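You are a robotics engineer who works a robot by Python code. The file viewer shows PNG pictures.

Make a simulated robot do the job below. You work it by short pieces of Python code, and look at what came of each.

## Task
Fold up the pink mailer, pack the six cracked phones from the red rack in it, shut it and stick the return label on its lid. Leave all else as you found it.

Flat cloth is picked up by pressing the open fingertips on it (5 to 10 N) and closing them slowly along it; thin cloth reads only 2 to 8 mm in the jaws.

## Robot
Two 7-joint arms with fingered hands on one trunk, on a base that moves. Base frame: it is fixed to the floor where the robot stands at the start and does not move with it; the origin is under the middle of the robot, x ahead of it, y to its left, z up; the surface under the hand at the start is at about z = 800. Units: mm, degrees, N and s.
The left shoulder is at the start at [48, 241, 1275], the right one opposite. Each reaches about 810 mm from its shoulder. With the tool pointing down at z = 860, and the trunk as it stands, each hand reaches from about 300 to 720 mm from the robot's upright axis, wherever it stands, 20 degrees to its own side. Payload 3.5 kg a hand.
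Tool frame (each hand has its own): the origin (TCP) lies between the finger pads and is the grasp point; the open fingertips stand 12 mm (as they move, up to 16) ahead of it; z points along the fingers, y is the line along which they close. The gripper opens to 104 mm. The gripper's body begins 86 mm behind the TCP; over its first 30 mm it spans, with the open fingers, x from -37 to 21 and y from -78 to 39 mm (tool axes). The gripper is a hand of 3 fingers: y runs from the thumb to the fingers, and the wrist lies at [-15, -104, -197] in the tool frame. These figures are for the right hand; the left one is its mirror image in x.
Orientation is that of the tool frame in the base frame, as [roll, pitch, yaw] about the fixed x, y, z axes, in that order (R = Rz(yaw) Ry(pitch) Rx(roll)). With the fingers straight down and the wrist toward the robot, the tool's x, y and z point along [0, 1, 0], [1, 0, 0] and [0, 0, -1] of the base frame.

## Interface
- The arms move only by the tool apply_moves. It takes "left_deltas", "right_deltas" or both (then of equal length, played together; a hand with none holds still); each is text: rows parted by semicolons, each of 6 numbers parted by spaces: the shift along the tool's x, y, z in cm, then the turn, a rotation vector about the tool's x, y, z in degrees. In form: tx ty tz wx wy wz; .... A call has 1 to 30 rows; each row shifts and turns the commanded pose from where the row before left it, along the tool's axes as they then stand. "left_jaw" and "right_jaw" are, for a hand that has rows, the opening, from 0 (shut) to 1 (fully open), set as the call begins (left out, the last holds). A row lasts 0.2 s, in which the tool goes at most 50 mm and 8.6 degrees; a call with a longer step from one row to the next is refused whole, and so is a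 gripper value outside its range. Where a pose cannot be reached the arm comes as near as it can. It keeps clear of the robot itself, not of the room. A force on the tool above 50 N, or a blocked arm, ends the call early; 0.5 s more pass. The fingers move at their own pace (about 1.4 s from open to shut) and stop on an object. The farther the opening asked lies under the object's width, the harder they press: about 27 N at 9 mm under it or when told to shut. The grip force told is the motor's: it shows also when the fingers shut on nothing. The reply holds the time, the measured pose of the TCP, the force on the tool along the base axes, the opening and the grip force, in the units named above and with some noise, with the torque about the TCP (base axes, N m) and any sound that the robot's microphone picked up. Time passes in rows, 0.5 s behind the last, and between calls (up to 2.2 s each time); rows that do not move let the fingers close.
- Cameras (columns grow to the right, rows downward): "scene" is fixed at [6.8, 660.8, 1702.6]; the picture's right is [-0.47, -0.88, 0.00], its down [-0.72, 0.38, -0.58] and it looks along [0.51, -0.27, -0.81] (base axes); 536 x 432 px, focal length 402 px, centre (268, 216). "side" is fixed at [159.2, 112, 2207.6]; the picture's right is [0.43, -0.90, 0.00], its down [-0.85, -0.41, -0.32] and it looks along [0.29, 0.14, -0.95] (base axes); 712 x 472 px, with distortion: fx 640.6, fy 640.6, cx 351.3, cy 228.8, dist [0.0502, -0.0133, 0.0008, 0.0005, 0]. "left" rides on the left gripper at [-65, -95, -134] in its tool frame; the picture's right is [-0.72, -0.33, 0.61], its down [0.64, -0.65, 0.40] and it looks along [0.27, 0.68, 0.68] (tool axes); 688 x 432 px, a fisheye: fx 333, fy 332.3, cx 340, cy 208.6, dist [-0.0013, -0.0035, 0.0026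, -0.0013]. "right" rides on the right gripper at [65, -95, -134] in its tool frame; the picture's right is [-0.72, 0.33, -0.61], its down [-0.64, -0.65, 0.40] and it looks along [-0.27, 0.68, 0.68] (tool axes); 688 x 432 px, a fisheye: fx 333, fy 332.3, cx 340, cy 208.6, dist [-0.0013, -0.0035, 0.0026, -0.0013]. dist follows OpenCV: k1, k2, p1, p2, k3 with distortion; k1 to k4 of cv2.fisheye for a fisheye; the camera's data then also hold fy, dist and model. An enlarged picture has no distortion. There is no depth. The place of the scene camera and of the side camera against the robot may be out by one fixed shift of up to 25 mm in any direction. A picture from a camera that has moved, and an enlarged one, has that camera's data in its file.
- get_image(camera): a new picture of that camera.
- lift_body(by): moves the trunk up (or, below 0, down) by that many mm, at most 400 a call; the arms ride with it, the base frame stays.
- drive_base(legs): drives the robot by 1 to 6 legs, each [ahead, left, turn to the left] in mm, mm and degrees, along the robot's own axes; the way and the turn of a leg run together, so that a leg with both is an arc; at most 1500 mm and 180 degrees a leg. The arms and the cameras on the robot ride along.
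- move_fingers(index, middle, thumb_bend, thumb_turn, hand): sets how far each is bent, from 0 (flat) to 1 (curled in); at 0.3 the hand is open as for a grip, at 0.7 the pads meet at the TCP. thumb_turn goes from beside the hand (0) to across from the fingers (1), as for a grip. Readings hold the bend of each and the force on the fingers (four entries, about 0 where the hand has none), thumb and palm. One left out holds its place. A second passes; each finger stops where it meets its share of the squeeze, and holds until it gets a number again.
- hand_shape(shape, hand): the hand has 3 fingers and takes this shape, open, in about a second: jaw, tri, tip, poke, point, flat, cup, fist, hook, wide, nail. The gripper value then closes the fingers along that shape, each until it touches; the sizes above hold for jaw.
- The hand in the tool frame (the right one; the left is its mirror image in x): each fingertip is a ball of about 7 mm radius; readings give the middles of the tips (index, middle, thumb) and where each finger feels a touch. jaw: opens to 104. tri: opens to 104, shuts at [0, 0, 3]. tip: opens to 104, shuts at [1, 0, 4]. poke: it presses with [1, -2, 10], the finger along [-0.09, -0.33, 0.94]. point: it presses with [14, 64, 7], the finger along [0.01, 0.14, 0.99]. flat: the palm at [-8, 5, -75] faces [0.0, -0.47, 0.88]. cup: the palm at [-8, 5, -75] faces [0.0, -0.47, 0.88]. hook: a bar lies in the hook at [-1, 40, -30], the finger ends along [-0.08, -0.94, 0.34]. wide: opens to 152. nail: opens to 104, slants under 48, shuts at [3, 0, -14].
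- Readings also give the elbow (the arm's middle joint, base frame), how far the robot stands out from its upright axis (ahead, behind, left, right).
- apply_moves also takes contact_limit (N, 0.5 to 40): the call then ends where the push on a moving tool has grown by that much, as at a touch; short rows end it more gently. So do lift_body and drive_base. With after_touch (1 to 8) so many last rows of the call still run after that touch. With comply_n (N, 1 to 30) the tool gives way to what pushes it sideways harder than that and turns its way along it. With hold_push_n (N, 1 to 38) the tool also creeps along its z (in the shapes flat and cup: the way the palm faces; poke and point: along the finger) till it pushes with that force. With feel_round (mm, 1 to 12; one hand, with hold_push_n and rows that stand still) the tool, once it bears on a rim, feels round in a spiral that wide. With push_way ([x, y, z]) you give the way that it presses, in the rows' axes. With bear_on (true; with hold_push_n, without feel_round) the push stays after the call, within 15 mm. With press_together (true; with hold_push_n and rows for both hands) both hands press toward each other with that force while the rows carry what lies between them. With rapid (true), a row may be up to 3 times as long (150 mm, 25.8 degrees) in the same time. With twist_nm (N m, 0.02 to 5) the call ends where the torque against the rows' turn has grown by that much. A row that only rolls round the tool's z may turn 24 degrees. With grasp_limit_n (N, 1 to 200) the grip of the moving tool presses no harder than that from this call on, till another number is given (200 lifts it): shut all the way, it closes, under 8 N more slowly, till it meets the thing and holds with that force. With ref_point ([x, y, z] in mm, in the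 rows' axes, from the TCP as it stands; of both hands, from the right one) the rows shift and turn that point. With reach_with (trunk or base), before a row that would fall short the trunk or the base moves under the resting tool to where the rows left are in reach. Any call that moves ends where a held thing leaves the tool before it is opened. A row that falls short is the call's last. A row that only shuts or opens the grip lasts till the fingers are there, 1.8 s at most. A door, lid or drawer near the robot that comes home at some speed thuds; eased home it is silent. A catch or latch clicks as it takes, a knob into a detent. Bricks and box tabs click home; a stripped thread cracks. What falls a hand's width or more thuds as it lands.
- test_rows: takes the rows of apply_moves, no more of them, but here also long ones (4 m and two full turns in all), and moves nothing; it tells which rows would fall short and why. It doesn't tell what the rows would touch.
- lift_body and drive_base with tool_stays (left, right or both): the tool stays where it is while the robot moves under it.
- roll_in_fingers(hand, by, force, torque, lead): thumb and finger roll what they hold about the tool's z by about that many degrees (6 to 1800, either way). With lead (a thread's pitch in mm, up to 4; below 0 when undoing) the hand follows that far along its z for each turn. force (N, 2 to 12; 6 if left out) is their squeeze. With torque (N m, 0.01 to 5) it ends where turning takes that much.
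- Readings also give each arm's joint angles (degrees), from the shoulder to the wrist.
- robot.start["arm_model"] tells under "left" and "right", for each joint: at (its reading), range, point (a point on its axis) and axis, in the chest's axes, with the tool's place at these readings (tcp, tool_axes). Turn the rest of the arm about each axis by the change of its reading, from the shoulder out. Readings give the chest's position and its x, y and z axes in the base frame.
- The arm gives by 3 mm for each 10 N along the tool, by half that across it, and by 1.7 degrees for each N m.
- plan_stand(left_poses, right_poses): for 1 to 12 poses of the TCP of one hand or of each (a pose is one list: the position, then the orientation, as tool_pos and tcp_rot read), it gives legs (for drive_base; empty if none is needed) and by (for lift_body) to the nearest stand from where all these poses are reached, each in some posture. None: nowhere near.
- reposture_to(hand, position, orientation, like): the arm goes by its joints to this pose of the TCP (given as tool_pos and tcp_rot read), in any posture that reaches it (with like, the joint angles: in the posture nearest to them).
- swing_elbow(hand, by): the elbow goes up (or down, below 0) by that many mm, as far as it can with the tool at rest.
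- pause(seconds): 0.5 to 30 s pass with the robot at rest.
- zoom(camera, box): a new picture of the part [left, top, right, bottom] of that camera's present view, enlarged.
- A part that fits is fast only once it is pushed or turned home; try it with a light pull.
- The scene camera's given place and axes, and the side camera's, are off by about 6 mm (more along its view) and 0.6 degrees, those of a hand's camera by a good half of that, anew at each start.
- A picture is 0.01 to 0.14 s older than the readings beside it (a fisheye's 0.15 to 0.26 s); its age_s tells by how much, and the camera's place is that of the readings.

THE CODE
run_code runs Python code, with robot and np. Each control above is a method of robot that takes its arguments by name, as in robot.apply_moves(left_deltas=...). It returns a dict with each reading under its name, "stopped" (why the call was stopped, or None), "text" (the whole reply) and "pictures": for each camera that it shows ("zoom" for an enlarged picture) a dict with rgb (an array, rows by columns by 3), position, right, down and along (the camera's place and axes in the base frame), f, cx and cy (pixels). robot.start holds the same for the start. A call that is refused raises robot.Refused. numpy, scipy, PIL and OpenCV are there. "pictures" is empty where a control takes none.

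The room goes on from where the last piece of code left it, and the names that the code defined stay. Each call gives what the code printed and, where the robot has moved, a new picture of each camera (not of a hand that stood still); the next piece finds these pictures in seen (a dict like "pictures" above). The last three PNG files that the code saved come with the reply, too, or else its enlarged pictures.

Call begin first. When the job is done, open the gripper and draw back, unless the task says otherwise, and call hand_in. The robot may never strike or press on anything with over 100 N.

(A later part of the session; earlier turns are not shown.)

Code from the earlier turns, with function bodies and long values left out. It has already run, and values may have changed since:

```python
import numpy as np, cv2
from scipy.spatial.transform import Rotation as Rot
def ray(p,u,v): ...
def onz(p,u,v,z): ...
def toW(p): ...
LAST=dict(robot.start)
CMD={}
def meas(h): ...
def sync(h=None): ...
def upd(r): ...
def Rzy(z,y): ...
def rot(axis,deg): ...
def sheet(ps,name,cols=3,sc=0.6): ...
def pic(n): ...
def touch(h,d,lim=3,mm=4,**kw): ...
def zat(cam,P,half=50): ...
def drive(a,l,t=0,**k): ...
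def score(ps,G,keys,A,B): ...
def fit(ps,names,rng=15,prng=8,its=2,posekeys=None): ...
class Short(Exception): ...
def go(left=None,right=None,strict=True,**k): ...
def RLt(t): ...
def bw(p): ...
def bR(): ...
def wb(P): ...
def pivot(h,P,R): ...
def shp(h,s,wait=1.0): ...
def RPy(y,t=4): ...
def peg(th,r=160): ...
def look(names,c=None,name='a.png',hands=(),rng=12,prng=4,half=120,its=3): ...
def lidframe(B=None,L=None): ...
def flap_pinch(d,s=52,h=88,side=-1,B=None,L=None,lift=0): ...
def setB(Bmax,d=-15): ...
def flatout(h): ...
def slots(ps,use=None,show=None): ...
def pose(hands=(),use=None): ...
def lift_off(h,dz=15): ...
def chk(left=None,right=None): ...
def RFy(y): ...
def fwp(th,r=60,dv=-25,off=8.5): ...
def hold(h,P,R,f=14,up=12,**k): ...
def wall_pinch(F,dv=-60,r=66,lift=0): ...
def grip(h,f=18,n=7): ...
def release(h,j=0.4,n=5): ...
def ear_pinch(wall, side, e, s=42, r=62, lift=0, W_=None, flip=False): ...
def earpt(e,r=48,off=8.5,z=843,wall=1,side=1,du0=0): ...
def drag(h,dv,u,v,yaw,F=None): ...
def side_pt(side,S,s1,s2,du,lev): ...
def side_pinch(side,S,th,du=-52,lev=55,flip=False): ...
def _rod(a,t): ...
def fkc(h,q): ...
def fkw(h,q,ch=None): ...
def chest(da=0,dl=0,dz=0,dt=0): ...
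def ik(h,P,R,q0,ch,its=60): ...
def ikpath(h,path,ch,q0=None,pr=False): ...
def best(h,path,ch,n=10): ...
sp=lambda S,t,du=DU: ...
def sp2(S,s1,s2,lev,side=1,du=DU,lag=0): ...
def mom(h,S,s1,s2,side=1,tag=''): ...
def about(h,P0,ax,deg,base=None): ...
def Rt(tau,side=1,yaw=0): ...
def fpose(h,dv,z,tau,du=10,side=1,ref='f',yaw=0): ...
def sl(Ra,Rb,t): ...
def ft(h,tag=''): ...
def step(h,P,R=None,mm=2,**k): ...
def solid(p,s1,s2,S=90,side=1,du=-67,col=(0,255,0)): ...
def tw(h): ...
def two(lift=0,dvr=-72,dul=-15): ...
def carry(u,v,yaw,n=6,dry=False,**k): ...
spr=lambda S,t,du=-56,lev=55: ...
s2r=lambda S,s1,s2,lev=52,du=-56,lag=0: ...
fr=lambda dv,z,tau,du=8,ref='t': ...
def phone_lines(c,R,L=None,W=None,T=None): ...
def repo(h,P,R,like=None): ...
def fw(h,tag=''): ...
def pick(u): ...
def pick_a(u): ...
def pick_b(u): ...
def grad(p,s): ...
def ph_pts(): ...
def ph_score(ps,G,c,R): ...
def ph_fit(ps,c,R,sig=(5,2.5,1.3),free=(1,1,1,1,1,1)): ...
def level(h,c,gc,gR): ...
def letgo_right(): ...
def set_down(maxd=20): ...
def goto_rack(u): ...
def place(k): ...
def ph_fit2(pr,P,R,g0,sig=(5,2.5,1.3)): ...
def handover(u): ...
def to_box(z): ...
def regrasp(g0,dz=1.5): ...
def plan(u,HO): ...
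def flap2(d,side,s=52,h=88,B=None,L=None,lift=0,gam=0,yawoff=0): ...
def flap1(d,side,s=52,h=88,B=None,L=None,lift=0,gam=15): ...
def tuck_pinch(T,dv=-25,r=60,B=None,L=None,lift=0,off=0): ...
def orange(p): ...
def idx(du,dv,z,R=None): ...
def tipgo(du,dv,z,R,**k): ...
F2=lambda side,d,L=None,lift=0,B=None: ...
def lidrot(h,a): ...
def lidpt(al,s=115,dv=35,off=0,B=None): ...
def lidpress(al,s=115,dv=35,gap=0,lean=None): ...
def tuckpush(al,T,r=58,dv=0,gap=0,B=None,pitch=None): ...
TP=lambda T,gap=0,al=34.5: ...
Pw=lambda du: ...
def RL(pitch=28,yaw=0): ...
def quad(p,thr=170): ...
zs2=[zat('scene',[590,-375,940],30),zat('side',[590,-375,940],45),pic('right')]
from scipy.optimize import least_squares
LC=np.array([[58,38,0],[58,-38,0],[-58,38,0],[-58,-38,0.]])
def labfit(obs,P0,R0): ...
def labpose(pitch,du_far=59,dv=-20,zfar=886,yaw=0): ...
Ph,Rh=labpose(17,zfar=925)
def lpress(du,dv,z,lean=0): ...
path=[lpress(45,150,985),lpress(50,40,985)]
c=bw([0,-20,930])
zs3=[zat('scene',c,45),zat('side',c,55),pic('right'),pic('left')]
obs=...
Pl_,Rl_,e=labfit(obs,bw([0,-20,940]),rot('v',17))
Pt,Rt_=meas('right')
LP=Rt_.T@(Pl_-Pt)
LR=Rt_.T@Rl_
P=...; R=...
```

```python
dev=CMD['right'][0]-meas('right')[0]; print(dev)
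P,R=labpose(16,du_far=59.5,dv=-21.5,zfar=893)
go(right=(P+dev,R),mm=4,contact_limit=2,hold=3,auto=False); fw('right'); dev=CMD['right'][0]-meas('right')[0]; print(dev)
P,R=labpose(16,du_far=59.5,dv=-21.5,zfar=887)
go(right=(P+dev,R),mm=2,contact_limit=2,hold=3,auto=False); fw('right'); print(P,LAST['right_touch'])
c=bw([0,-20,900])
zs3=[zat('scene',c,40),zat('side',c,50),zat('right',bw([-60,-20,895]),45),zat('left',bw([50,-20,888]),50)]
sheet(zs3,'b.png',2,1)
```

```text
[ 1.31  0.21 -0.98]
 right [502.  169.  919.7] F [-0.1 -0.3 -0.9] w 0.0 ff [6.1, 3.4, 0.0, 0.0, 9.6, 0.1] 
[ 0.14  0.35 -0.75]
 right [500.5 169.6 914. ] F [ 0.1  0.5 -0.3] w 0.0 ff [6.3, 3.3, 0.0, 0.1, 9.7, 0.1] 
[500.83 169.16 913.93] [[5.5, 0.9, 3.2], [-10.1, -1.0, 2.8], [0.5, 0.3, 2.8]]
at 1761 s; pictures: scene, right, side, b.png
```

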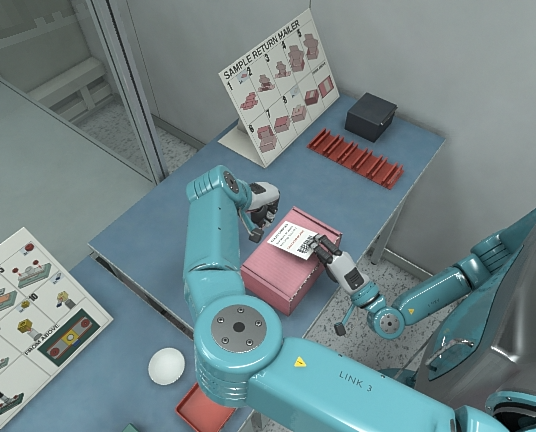

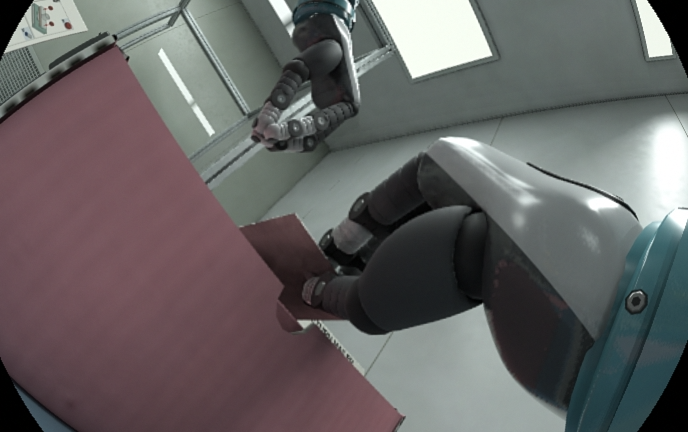

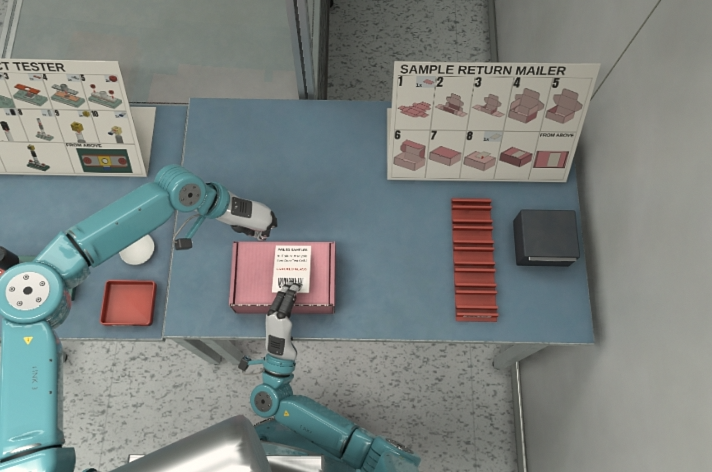

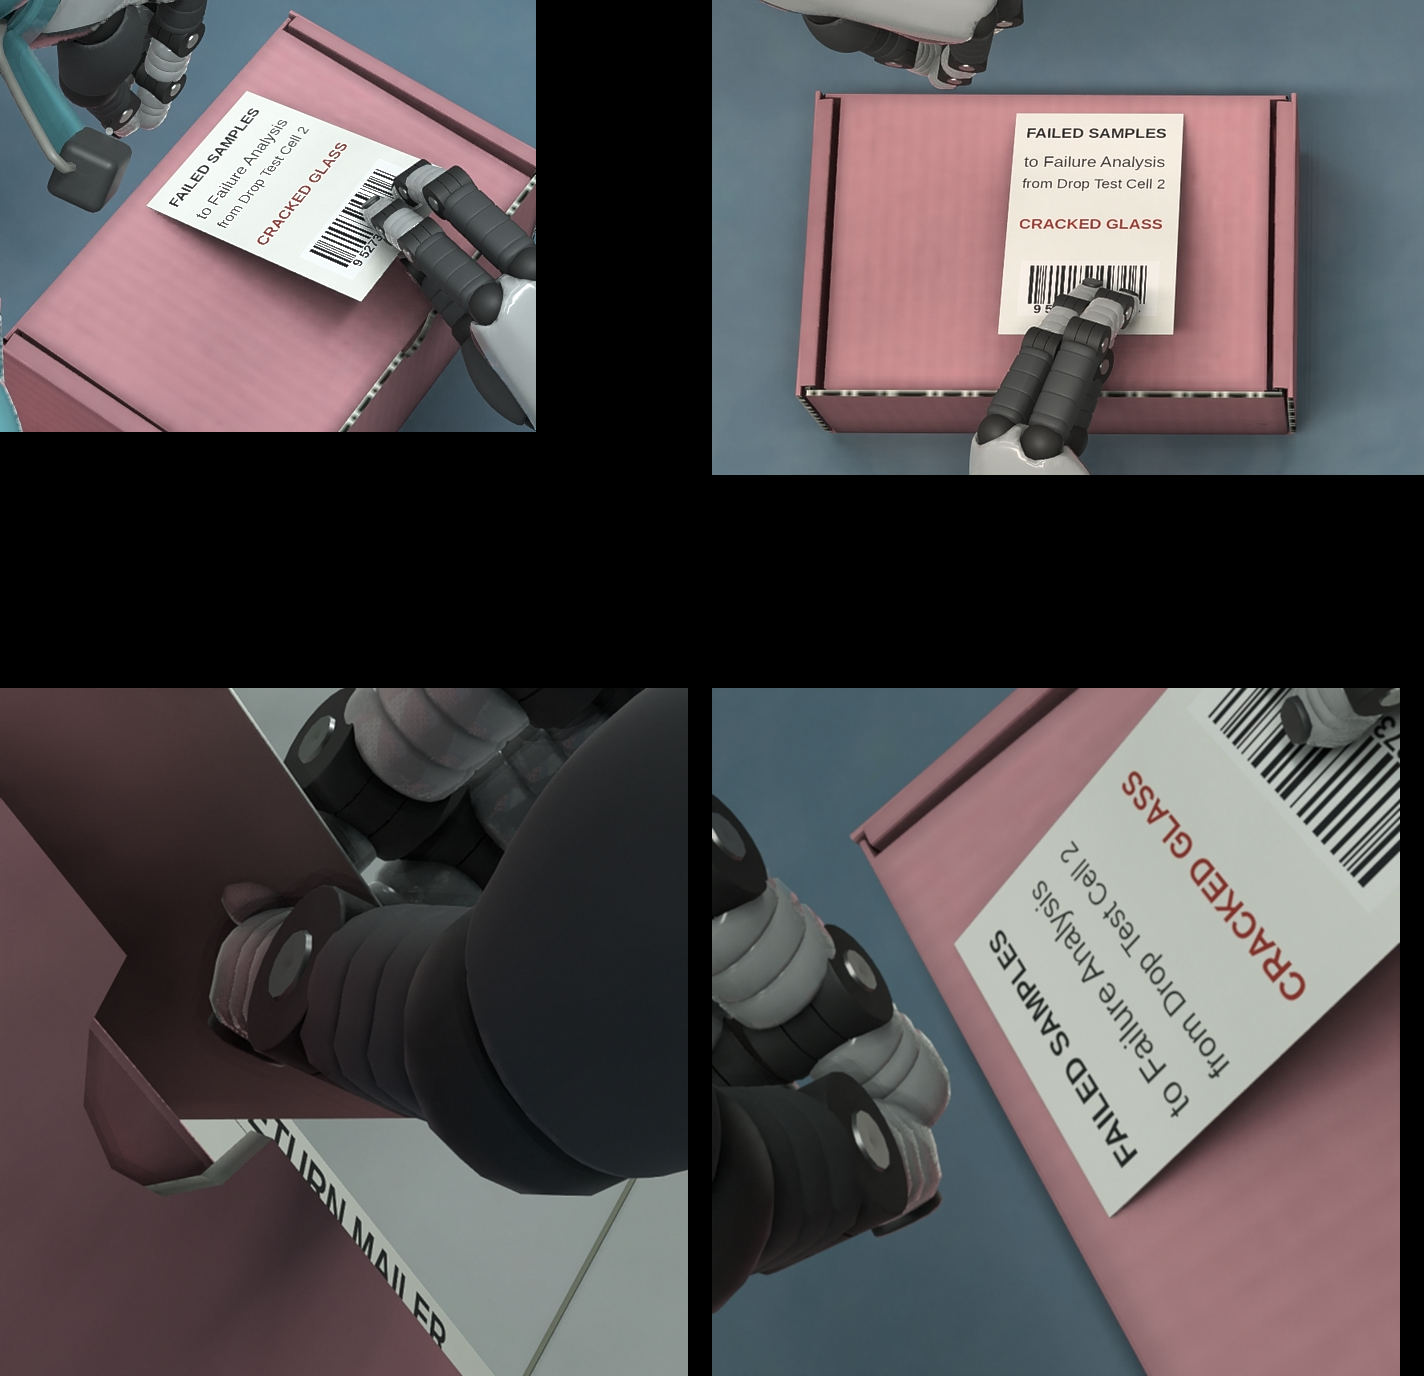

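```python
P,R=CMD['right']; step('right',P+[-0.5,0,-1.5],R,mm=1.5); fw('right')
Pp,Rp=lpress(47,-25,905,lean=12)
go(left=[(Pp+[0,0,25],Rp),(Pp,Rp)],mm=10,hold=3,auto=False); ft('left'); dev=CMD['left'][0]-meas('left')[0]; print(dev)
Pp=Pp+dev
for dz in (8,11,13,15,16.5,18,19.5,21,22.5):
    r=step('left',Pp+[0,0,-dz],Rp,mm=2); F=toW(LAST['left_mean force']); print(dz,(wb(meas('left')[0])-[0,0,11.3]).round(1),F.round(1),toW(LAST['right_force']).round(1),'heard' in r['text'])
    if F[2]>2.2: break
c=bw([0,-20,900])
zs3=[zat('scene',c,40),zat('side',c,50),pic('right'),pic('left')]
sheet(zs3,'b.png',2,1)
```

```text
right [500.7 169.4 912.9] F [ 0.9  0.1 -0.3] w 0.0 ff [5.9, 3.2, 0.0, 0.0, 9.1, 0.1] 
>> left hand out of reach, approached as far as the arm can: row 11 (row 11: the arm is stretched; short by 9.0 mm and 0.0 degrees) | 
dev left [-3.17 -0.14 17.8 ]
Traceback (most recent call last):
  File "code223", line 3, in <module>
    go(left=[(Pp+[0,0,25],Rp),(Pp,Rp)],mm=10,hold=3,auto=False); ft('left'); dev=CMD['left'][0]-meas('left')[0]; print(dev)
    ~~^^^^^^^^^^^^^^^^^^^^^^^^^^^^^^^^^^^^^^^^^^^^^^^^^^^^^^^^^
  File "code47", line 8, in go
    if strict: raise Short(r['text'][-400:])
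               ^^^^^^^^^^^^^^^^^^^^^^^^^^^^^
Short: [13.7, 5.6, -64.8, 77.1, -106.5, -82.2, 100.2]
right_elbow: [153.3, 45.5, 954.0]
left joints allow a turn about the tool's z of: [0.0, 0.0]
trunk travel left (down, up): [-346.0, 408.0]
robot x, y, heading: [-48.0, 224.0, 24.6]
stands out: [638.0, 240.0, 302.0, 315.0]
chest position: [-17.9, 236.8, 1253.0]
chest axes: [[0.9055, 0.4141, -0.0928], [-0.4159, 0.9094, 0.0001], [0.0845, 0.0385, 0.9957]]
at 1768 s; pictures: scene, left, side
```

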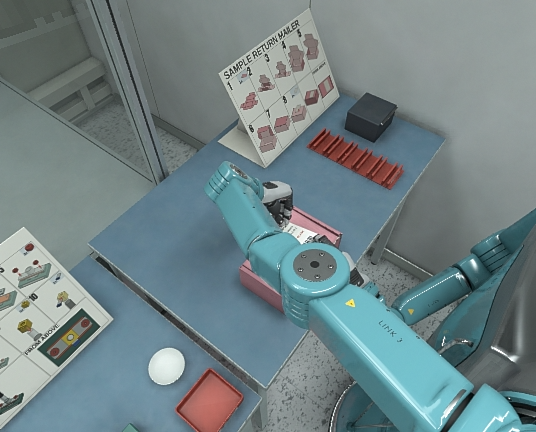

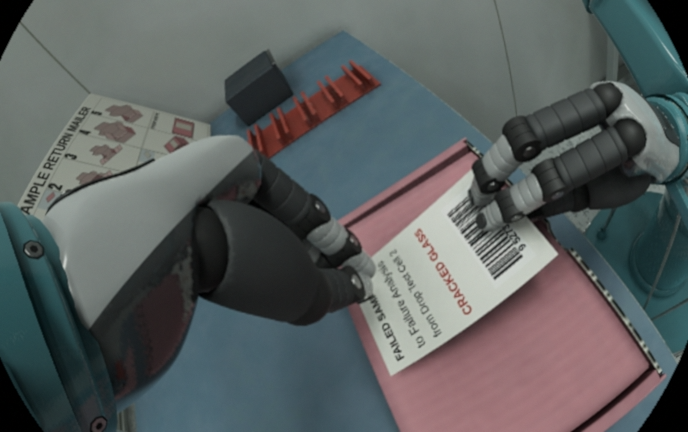

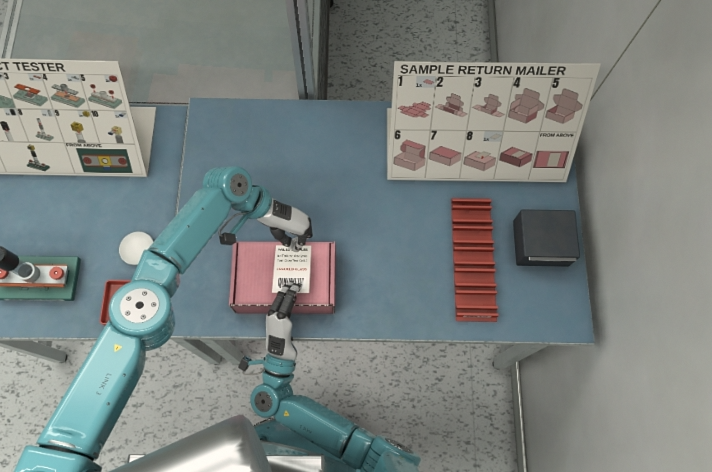

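```python
def lpress(du,dv,z,lean=0,yaw=15):
    R=bR()@rot('v',lean)@rot('z',yaw)@Rzy([0,0,-1],[0,-1,0]); return (bw([du,dv,z+11.3]),R)
Pp,Rp=lpress(47,-23,905)
chk(left=[(Pp+[0,0,15],Rp),(Pp,Rp),(Pp+[0,0,-30],Rp)])
go(left=[(Pp+[0,0,15],Rp),(Pp,Rp)],mm=6,dg=4,hold=3,auto=False); ft('left'); dev=CMD['left'][0]-meas('left')[0]; print(dev,LAST['left_joint angles'])
Pp=Pp+dev
for dz in (8,11,13,15,16.5,18,19.5,21,22.5):
    r=step('left',Pp+[0,0,-dz],Rp,mm=2); F=toW(LAST['left_mean force']); print(dz,(wb(meas('left')[0])-[0,0,11.3]).round(1),F.round(1),toW(LAST['right_force']).round(1),'heard' in r['text'])
    if F[2]>2.2: break
c=bw([0,-20,900])
zs3=[zat('scene',c,40),zat('side',c,50),pic('right'),pic('left')]
sheet(zs3,'b.png',2,1)
```

```text
left f [ 49.8 -25.  111.7] th [ 46.1 -19.9 111.9] F [ 0.1 -0.7 -0.7] w 0.0 ff [0.0, 0.0, 0.0, 0.1, 0.0, 0.0] 
[-0.09 -0.33 -0.8 ] [88.3, 7.8, -107.1, 62.2, 111.5, -37.3, -31.4]
8 [ 47.2 -23.4 896. ] [0.  0.1 0.2] [-0.7  0.8 -0.6] False
11 [ 47.8 -23.1 893.6] [-0.2  0.1 -0.2] [ 0.2 -0.4  0.4] False
13 [ 48.3 -24.1 893.4] [-0. -0.  2.] [-0.6 -0.3 -0.2] False
15 [ 48.3 -24.5 893.2] [0.2 0.  6.1] [-0.2 -0.5 -1.7] False
at 1783 s; pictures: scene, left, side, b.png
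```

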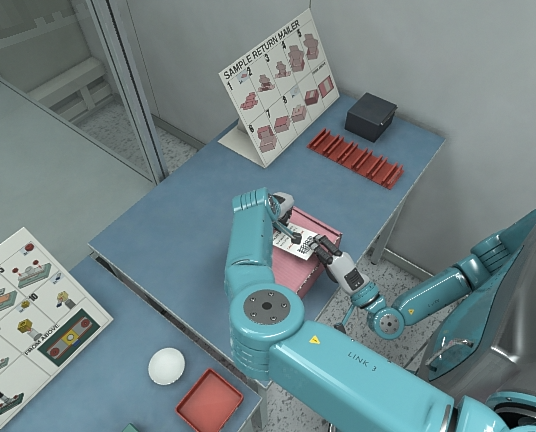

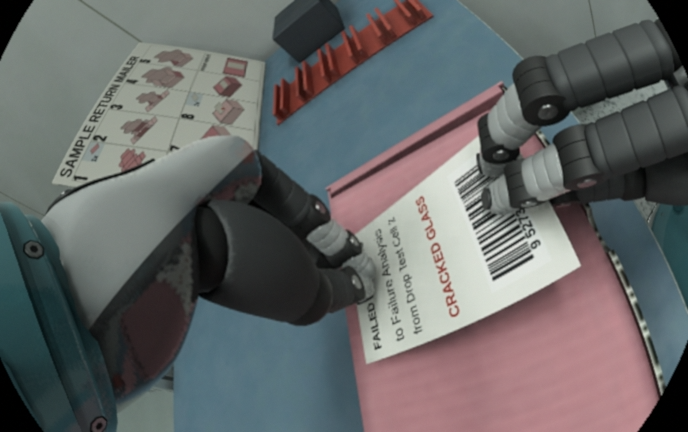

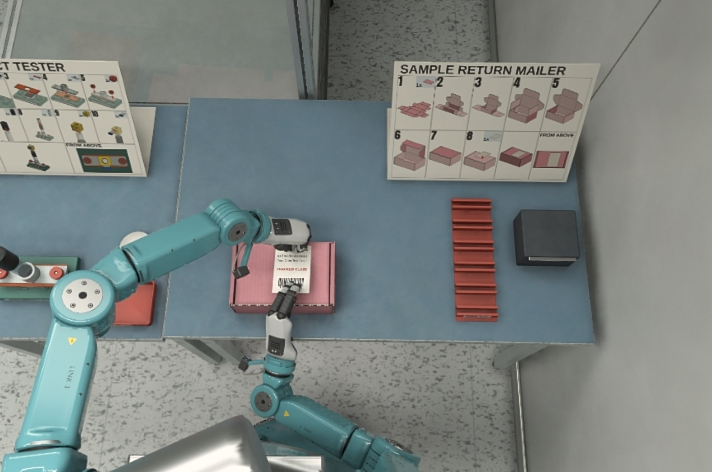

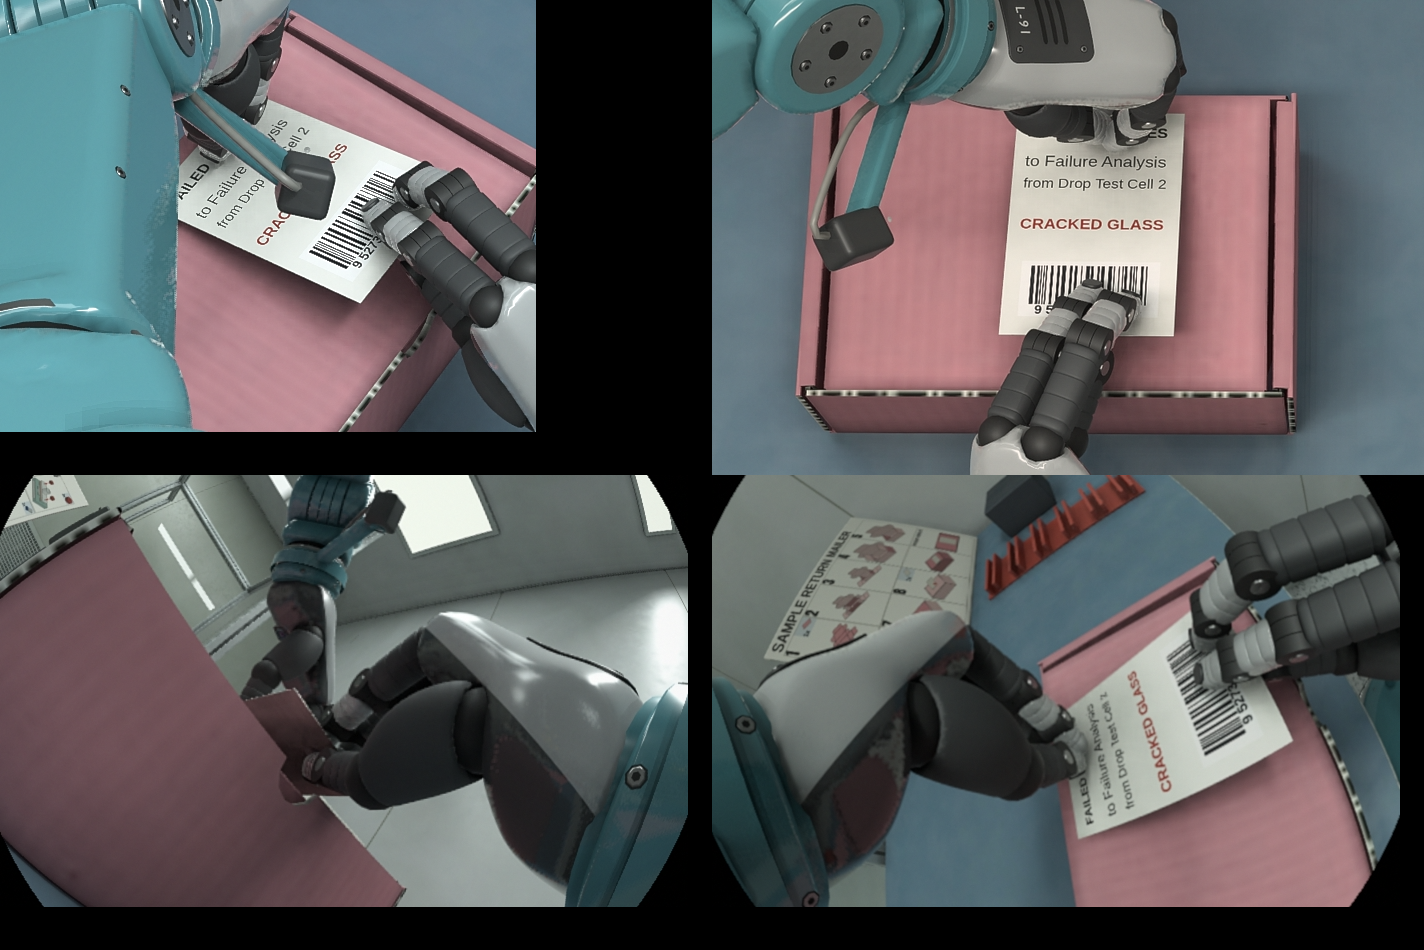

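```python
b=LAST['right_bend']; print(b,LAST['right_fingertips'])
r=upd(robot.move_fingers(index=0.58,middle=0.58,thumb_bend=min(b[2],0.70),thumb_turn=1.0,hand='right')); fw('right'); fw('left'); print(LAST['right_bend'],LAST['right_fingertips'])
P,R=CMD['right']
for d in ((-6,0),(-12,-1),(-18,-1.5),(-26,-1.5),(-40,-1)):
    r=step('right',P+[d[0],0,d[1]],R,mm=2); print(d,wb(meas('right')[0]).round(1),toW(LAST['right_mean force']).round(1),LAST['right_finger forces'],toW(LAST['left_force']).round(1),'heard' in r['text'])
    if d[0]==-12: za=zat('side',c,50)
zs3=[za,zat('side',c,50),pic('right'),pic('left')]
sheet(zs3,'b.png',2,1)
```

```text
[0.7, 0.71, 0.7, 1.0] [[6.0, 4.4, 4.6], [-10.9, 4.6, 3.5], [-0.6, -5.0, 2.7]]
 right [500.3 169.5 912.7] F [ 0.4  0.7 -1. ] w 11.8 ff [0.0, 0.0, 0.1, 0.0, 1.2, 0.1] 
 left [589.9 171.2 904.3] F [-0.5  0.3  6.1] w 0.0 ff [0.1, 0.1, 0.1, 0.0, 0.1, 0.1] 
[0.62, 0.61, 0.71, 1.0] [[4.8, 18.4, 2.7], [-11.5, 18.2, 2.4], [-1.4, -7.9, 3.7]]
(-6, 0) [-47.  -25.7 910.6] [-0.2 -0.1 -0.8] [0.0, 0.0, 0.0, 0.0, 0.6, 0.0] [ 0.5 -0.9  3.2] False
(-12, -1) [-51.8 -25.9 911.1] [-0.3  0.1 -0.9] [0.0, 0.1, 0.1, 0.1, 0.5, 0.1] [ 0.5 -0.3  2.8] False
(-18, -1.5) [-58.4 -26.4 910.2] [-0.7  0.5 -0.2] [0.0, 0.0, 0.1, 0.0, 0.5, 0.0] [-0.3  0.   2.4] False
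(-26, -1.5) [-67.1 -26.  909.2] [ 0.  -0.2 -0.4] [0.1, 0.0, 0.0, 0.0, 0.1, 0.0] [ 0.4  0.  -0.5] False
(-40, -1) [-78.9 -24.7 909.2] [0.  0.1 0.5] [0.0, 0.0, 0.1, 0.0, 0.1, 0.1] [-0.3 -0.5  0.6] False
at 1801 s; pictures: scene, right, side, b.png
```

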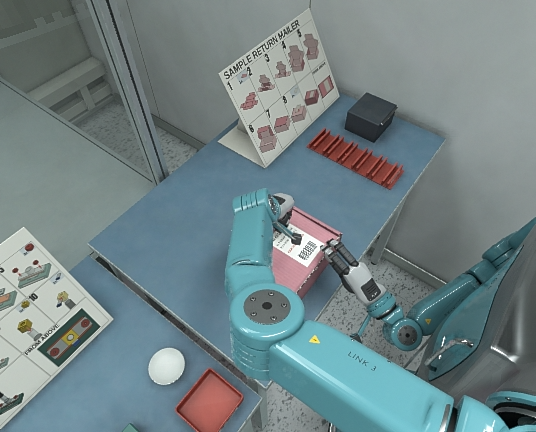

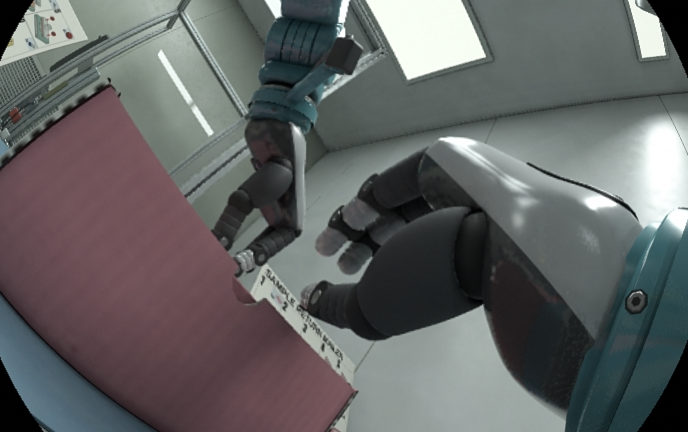

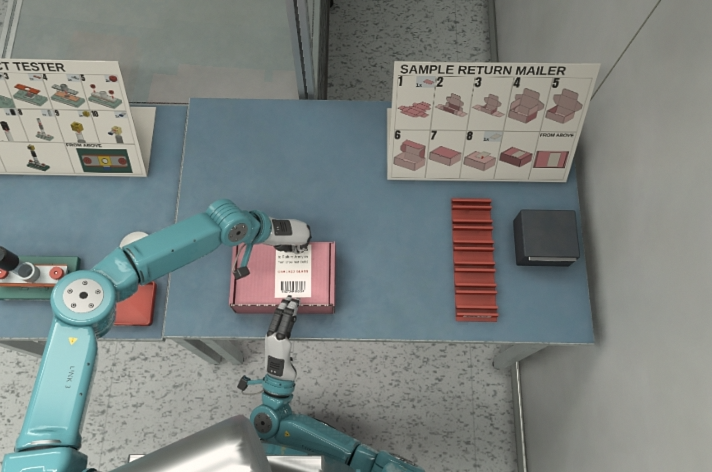

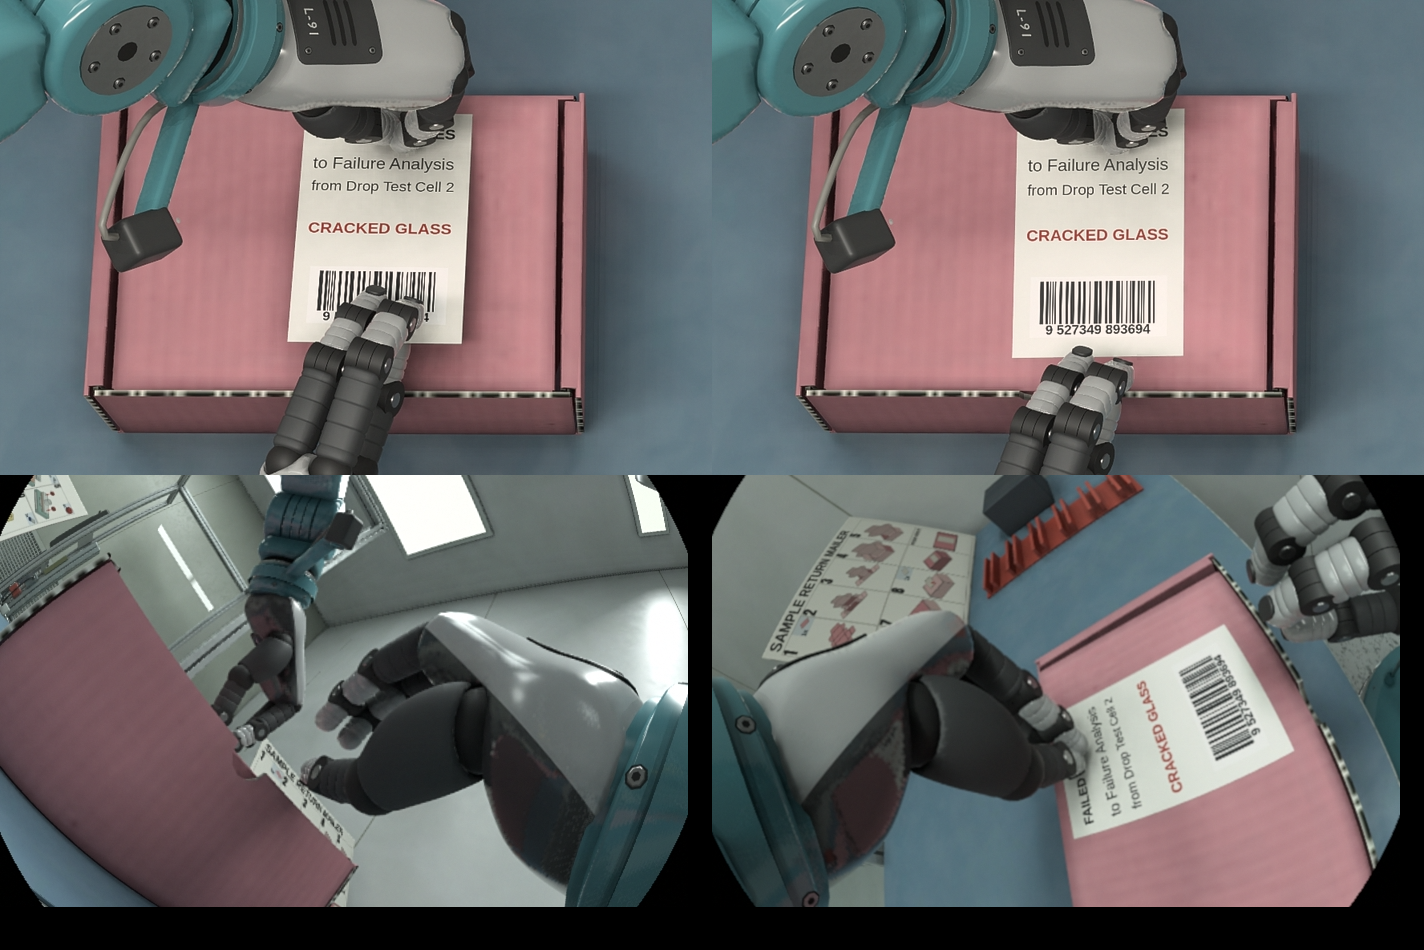

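```python
P,R=CMD['right']
path=[(P+[-15,-20,15],R),(np.array([460,-10,960.]),R)]
chk(right=path); go(right=path,mm=12)
sync('left'); Pl,Rl=CMD['left']
go(left=[(Pl+[0,0,20],Rl),(Pl+[-20,130,50],Rl)],mm=12,hold=3)
z4=zat('side',bw([0,0,885]),50); z5=zat('scene',bw([0,0,885]),50); z6=zat('left',bw([0,-20,885]),130)
def labpos(z):
    q=quad(z,175); return np.array([wb(onz(z,a,b,885))[:2] for a,b in q])
L4=labpos(z4); print(L4.round(1),L4.mean(0))
sheet([z4,z5,z6],'b.png',2,1)
```

```text
[[ 62.9 -60.2]
 [-52.5 -62.4]
 [-54.1  13.6]
 [ 61.6  16.1]] [  4.48 -23.23]
at 1814 s; pictures: scene, right, left, side, b.png
```

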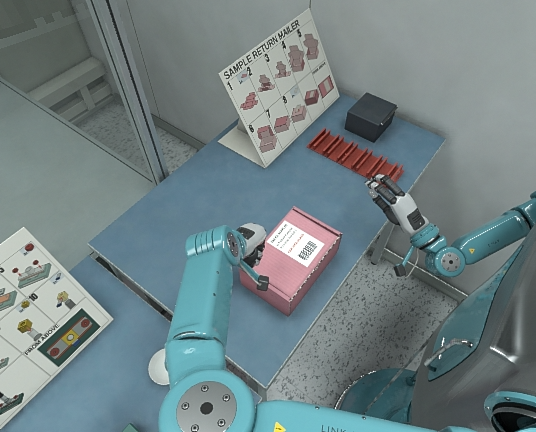

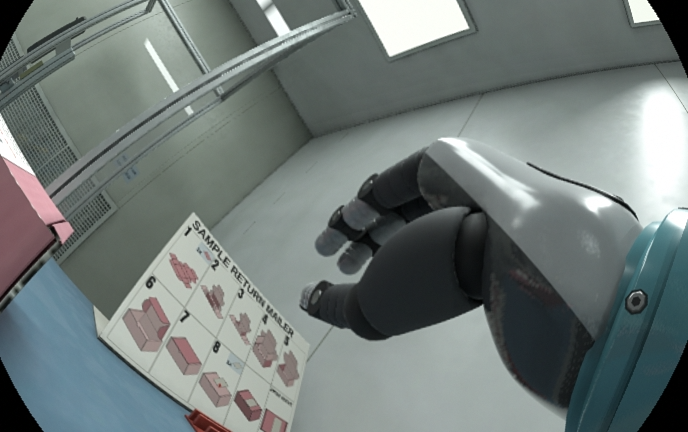

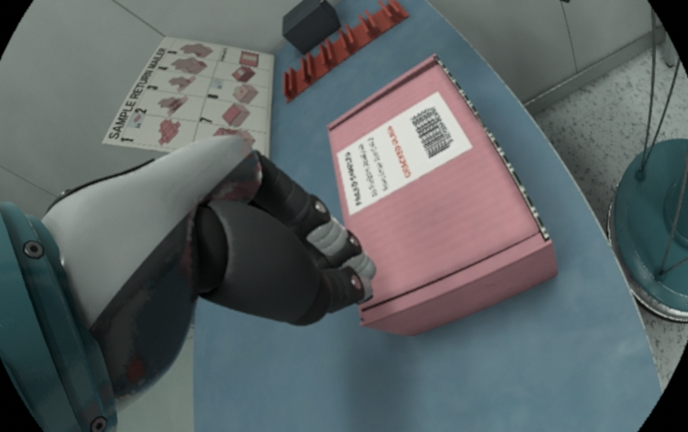

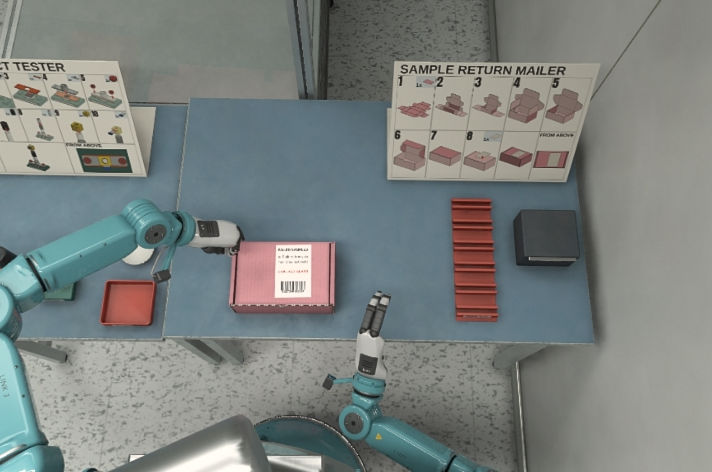

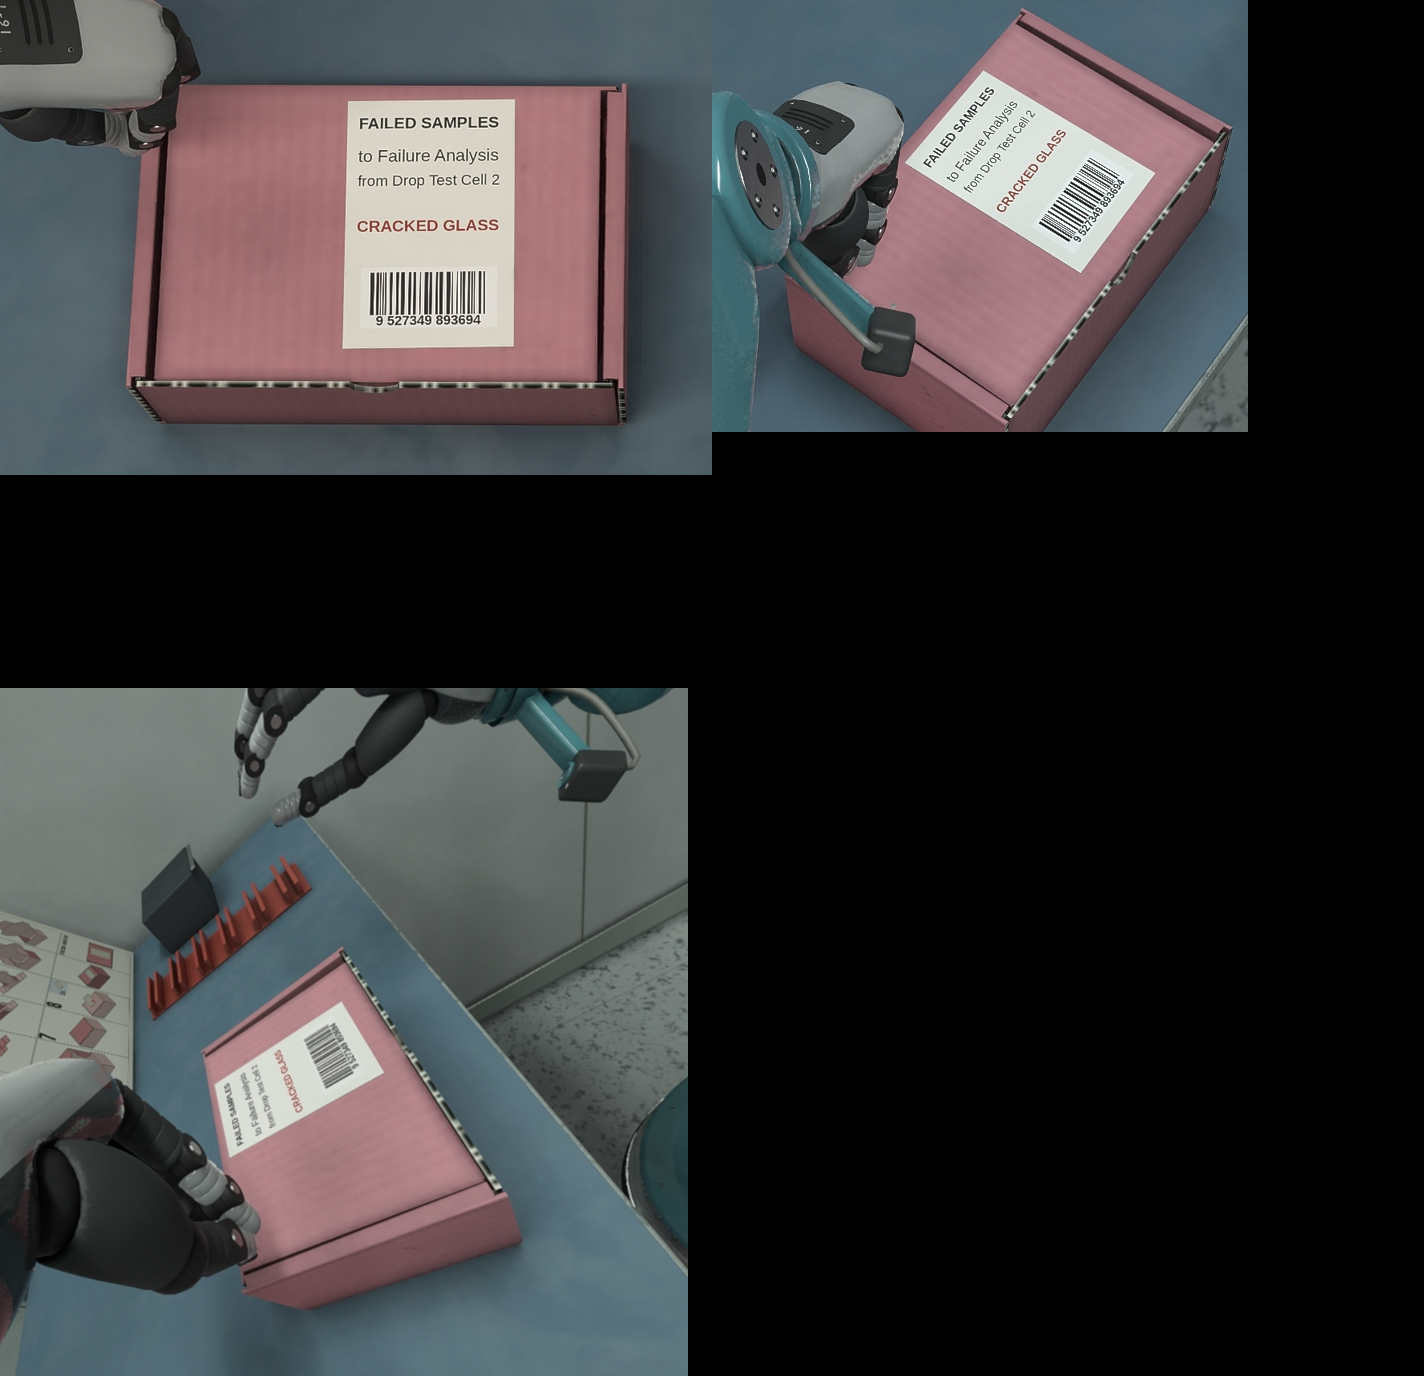

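```python
def presslab(du,dv,f=11):
    zs=886.8-(70-du)*0.035
    Pp,Rp=lpress(du,dv,zs+9)
    sync('left'); P0=CMD['left'][0]
    go(left=[(np.array([P0[0],P0[1],max(P0[2],Pp[2]+4)]),Rp),(Pp+[0,0,4],Rp),(Pp,Rp)],mm=12,hold=1,quiet=True)
    r=touch('left',[0,0,-14],2,2,quiet=True)
    r=go(left=CMD['left'],hold=12,hold_push_n=f,auto=False,quiet=True)
    print((du,dv),(wb(meas('left')[0])-[0,0,11.3]).round(1),toW(LAST['left_force']).round(1),r['stopped'],[l for l in r['text'].split('\n') if 'heard' in l])
    lift_off('left',14)
presslab(4,-23,12)
Pl,Rl=CMD['left']; go(left=[(Pl+[-10,130,40],Rl)],mm=15,hold=2)
z4=zat('side',bw([0,0,885]),50); L5=labpos(z4); print(L5.round(1),L5.mean(0))
sheet([z4,zat('scene',bw([0,0,885]),50)],'b.png',2,1)
```

```text
(4, -23) [  3.7 -25.  884.1] [-1.3  2.9 11.9] None []
[[ 62.9 -60.2]
 [-52.5 -62.4]
 [-54.1  13.6]
 [ 61.6  16.1]] [  4.48 -23.23]
at 1830 s; pictures: scene, left, side, b.png
```

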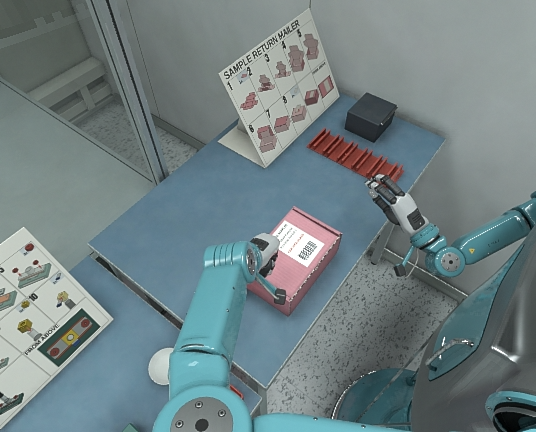

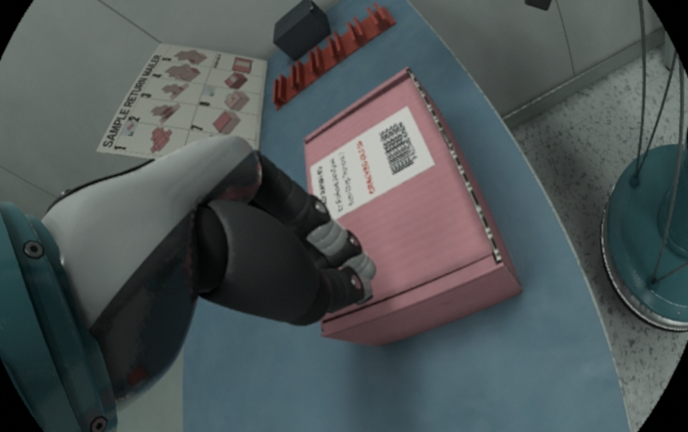

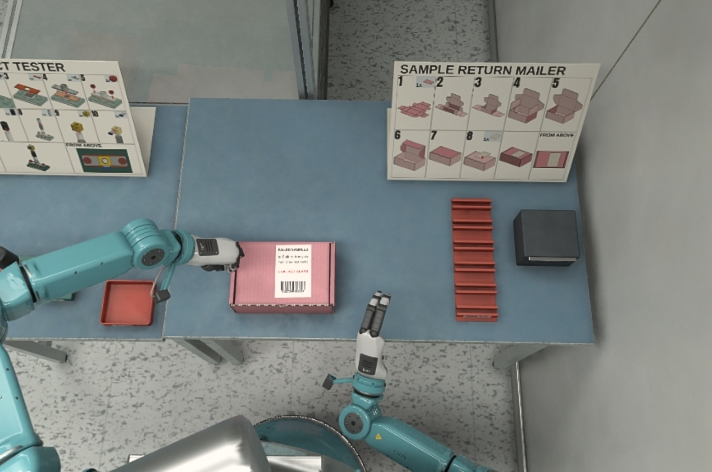

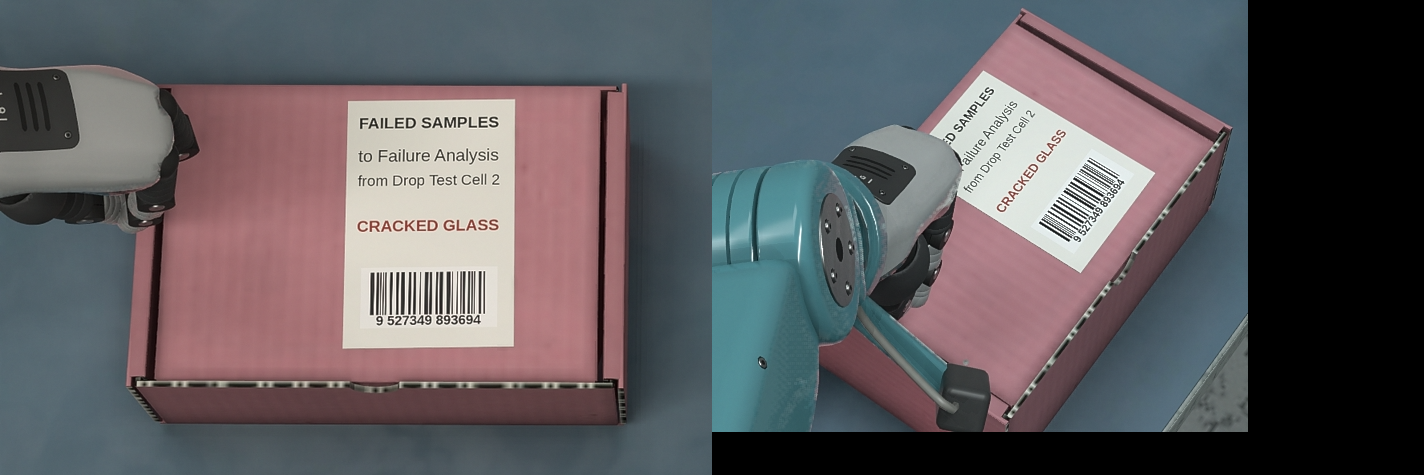

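```python
for du,dv in ((46,2),(46,-23),(46,-47),(4,-48),(-37,-48),(-37,-24),(-37,0),(4,1)):
    presslab(du,dv,11)
Pl,Rl=CMD['left']; go(left=[(Pl+[-10,130,40],Rl)],mm=15,hold=2)
z4=zat('side',bw([0,0,885]),50); L5=labpos(z4); print(L5.round(1),L5.mean(0))
sheet([z4,zat('scene',bw([0,0,885]),50)],'b.png',2,1)
```

```text
(46, 2) [ 45.6   1.3 886.5] [-1.3  1.8 11. ] None []
(46, -23) [ 46.5 -23.7 885.7] [-2.3  3.6 10.7] None []
(46, -47) [ 46.8 -48.4 885.6] [-1.6  3.4 11.3] None []
(4, -48) [  4.6 -47.5 884.3] [-2.1  3.7 12.2] None []
(-37, -48) [-36.7 -48.  882.4] [-1.7  2.9 10.4] None []
(-37, -24) [-38.5 -24.  882.5] [-0.4  1.1 11.1] None []
(-37, 0) [-36.7  -0.9 883.7] [-2.6  3.5 11. ] None []
(4, 1) [  4.1   2.2 884.6] [-0.6  1.6 11.5] None []
[[ 62.9 -60.6]
 [-52.5 -62.4]
 [-53.7  13.6]
 [ 61.2  16.1]] [  4.48 -23.34]
at 1904 s; pictures: scene, left, side, b.png
```

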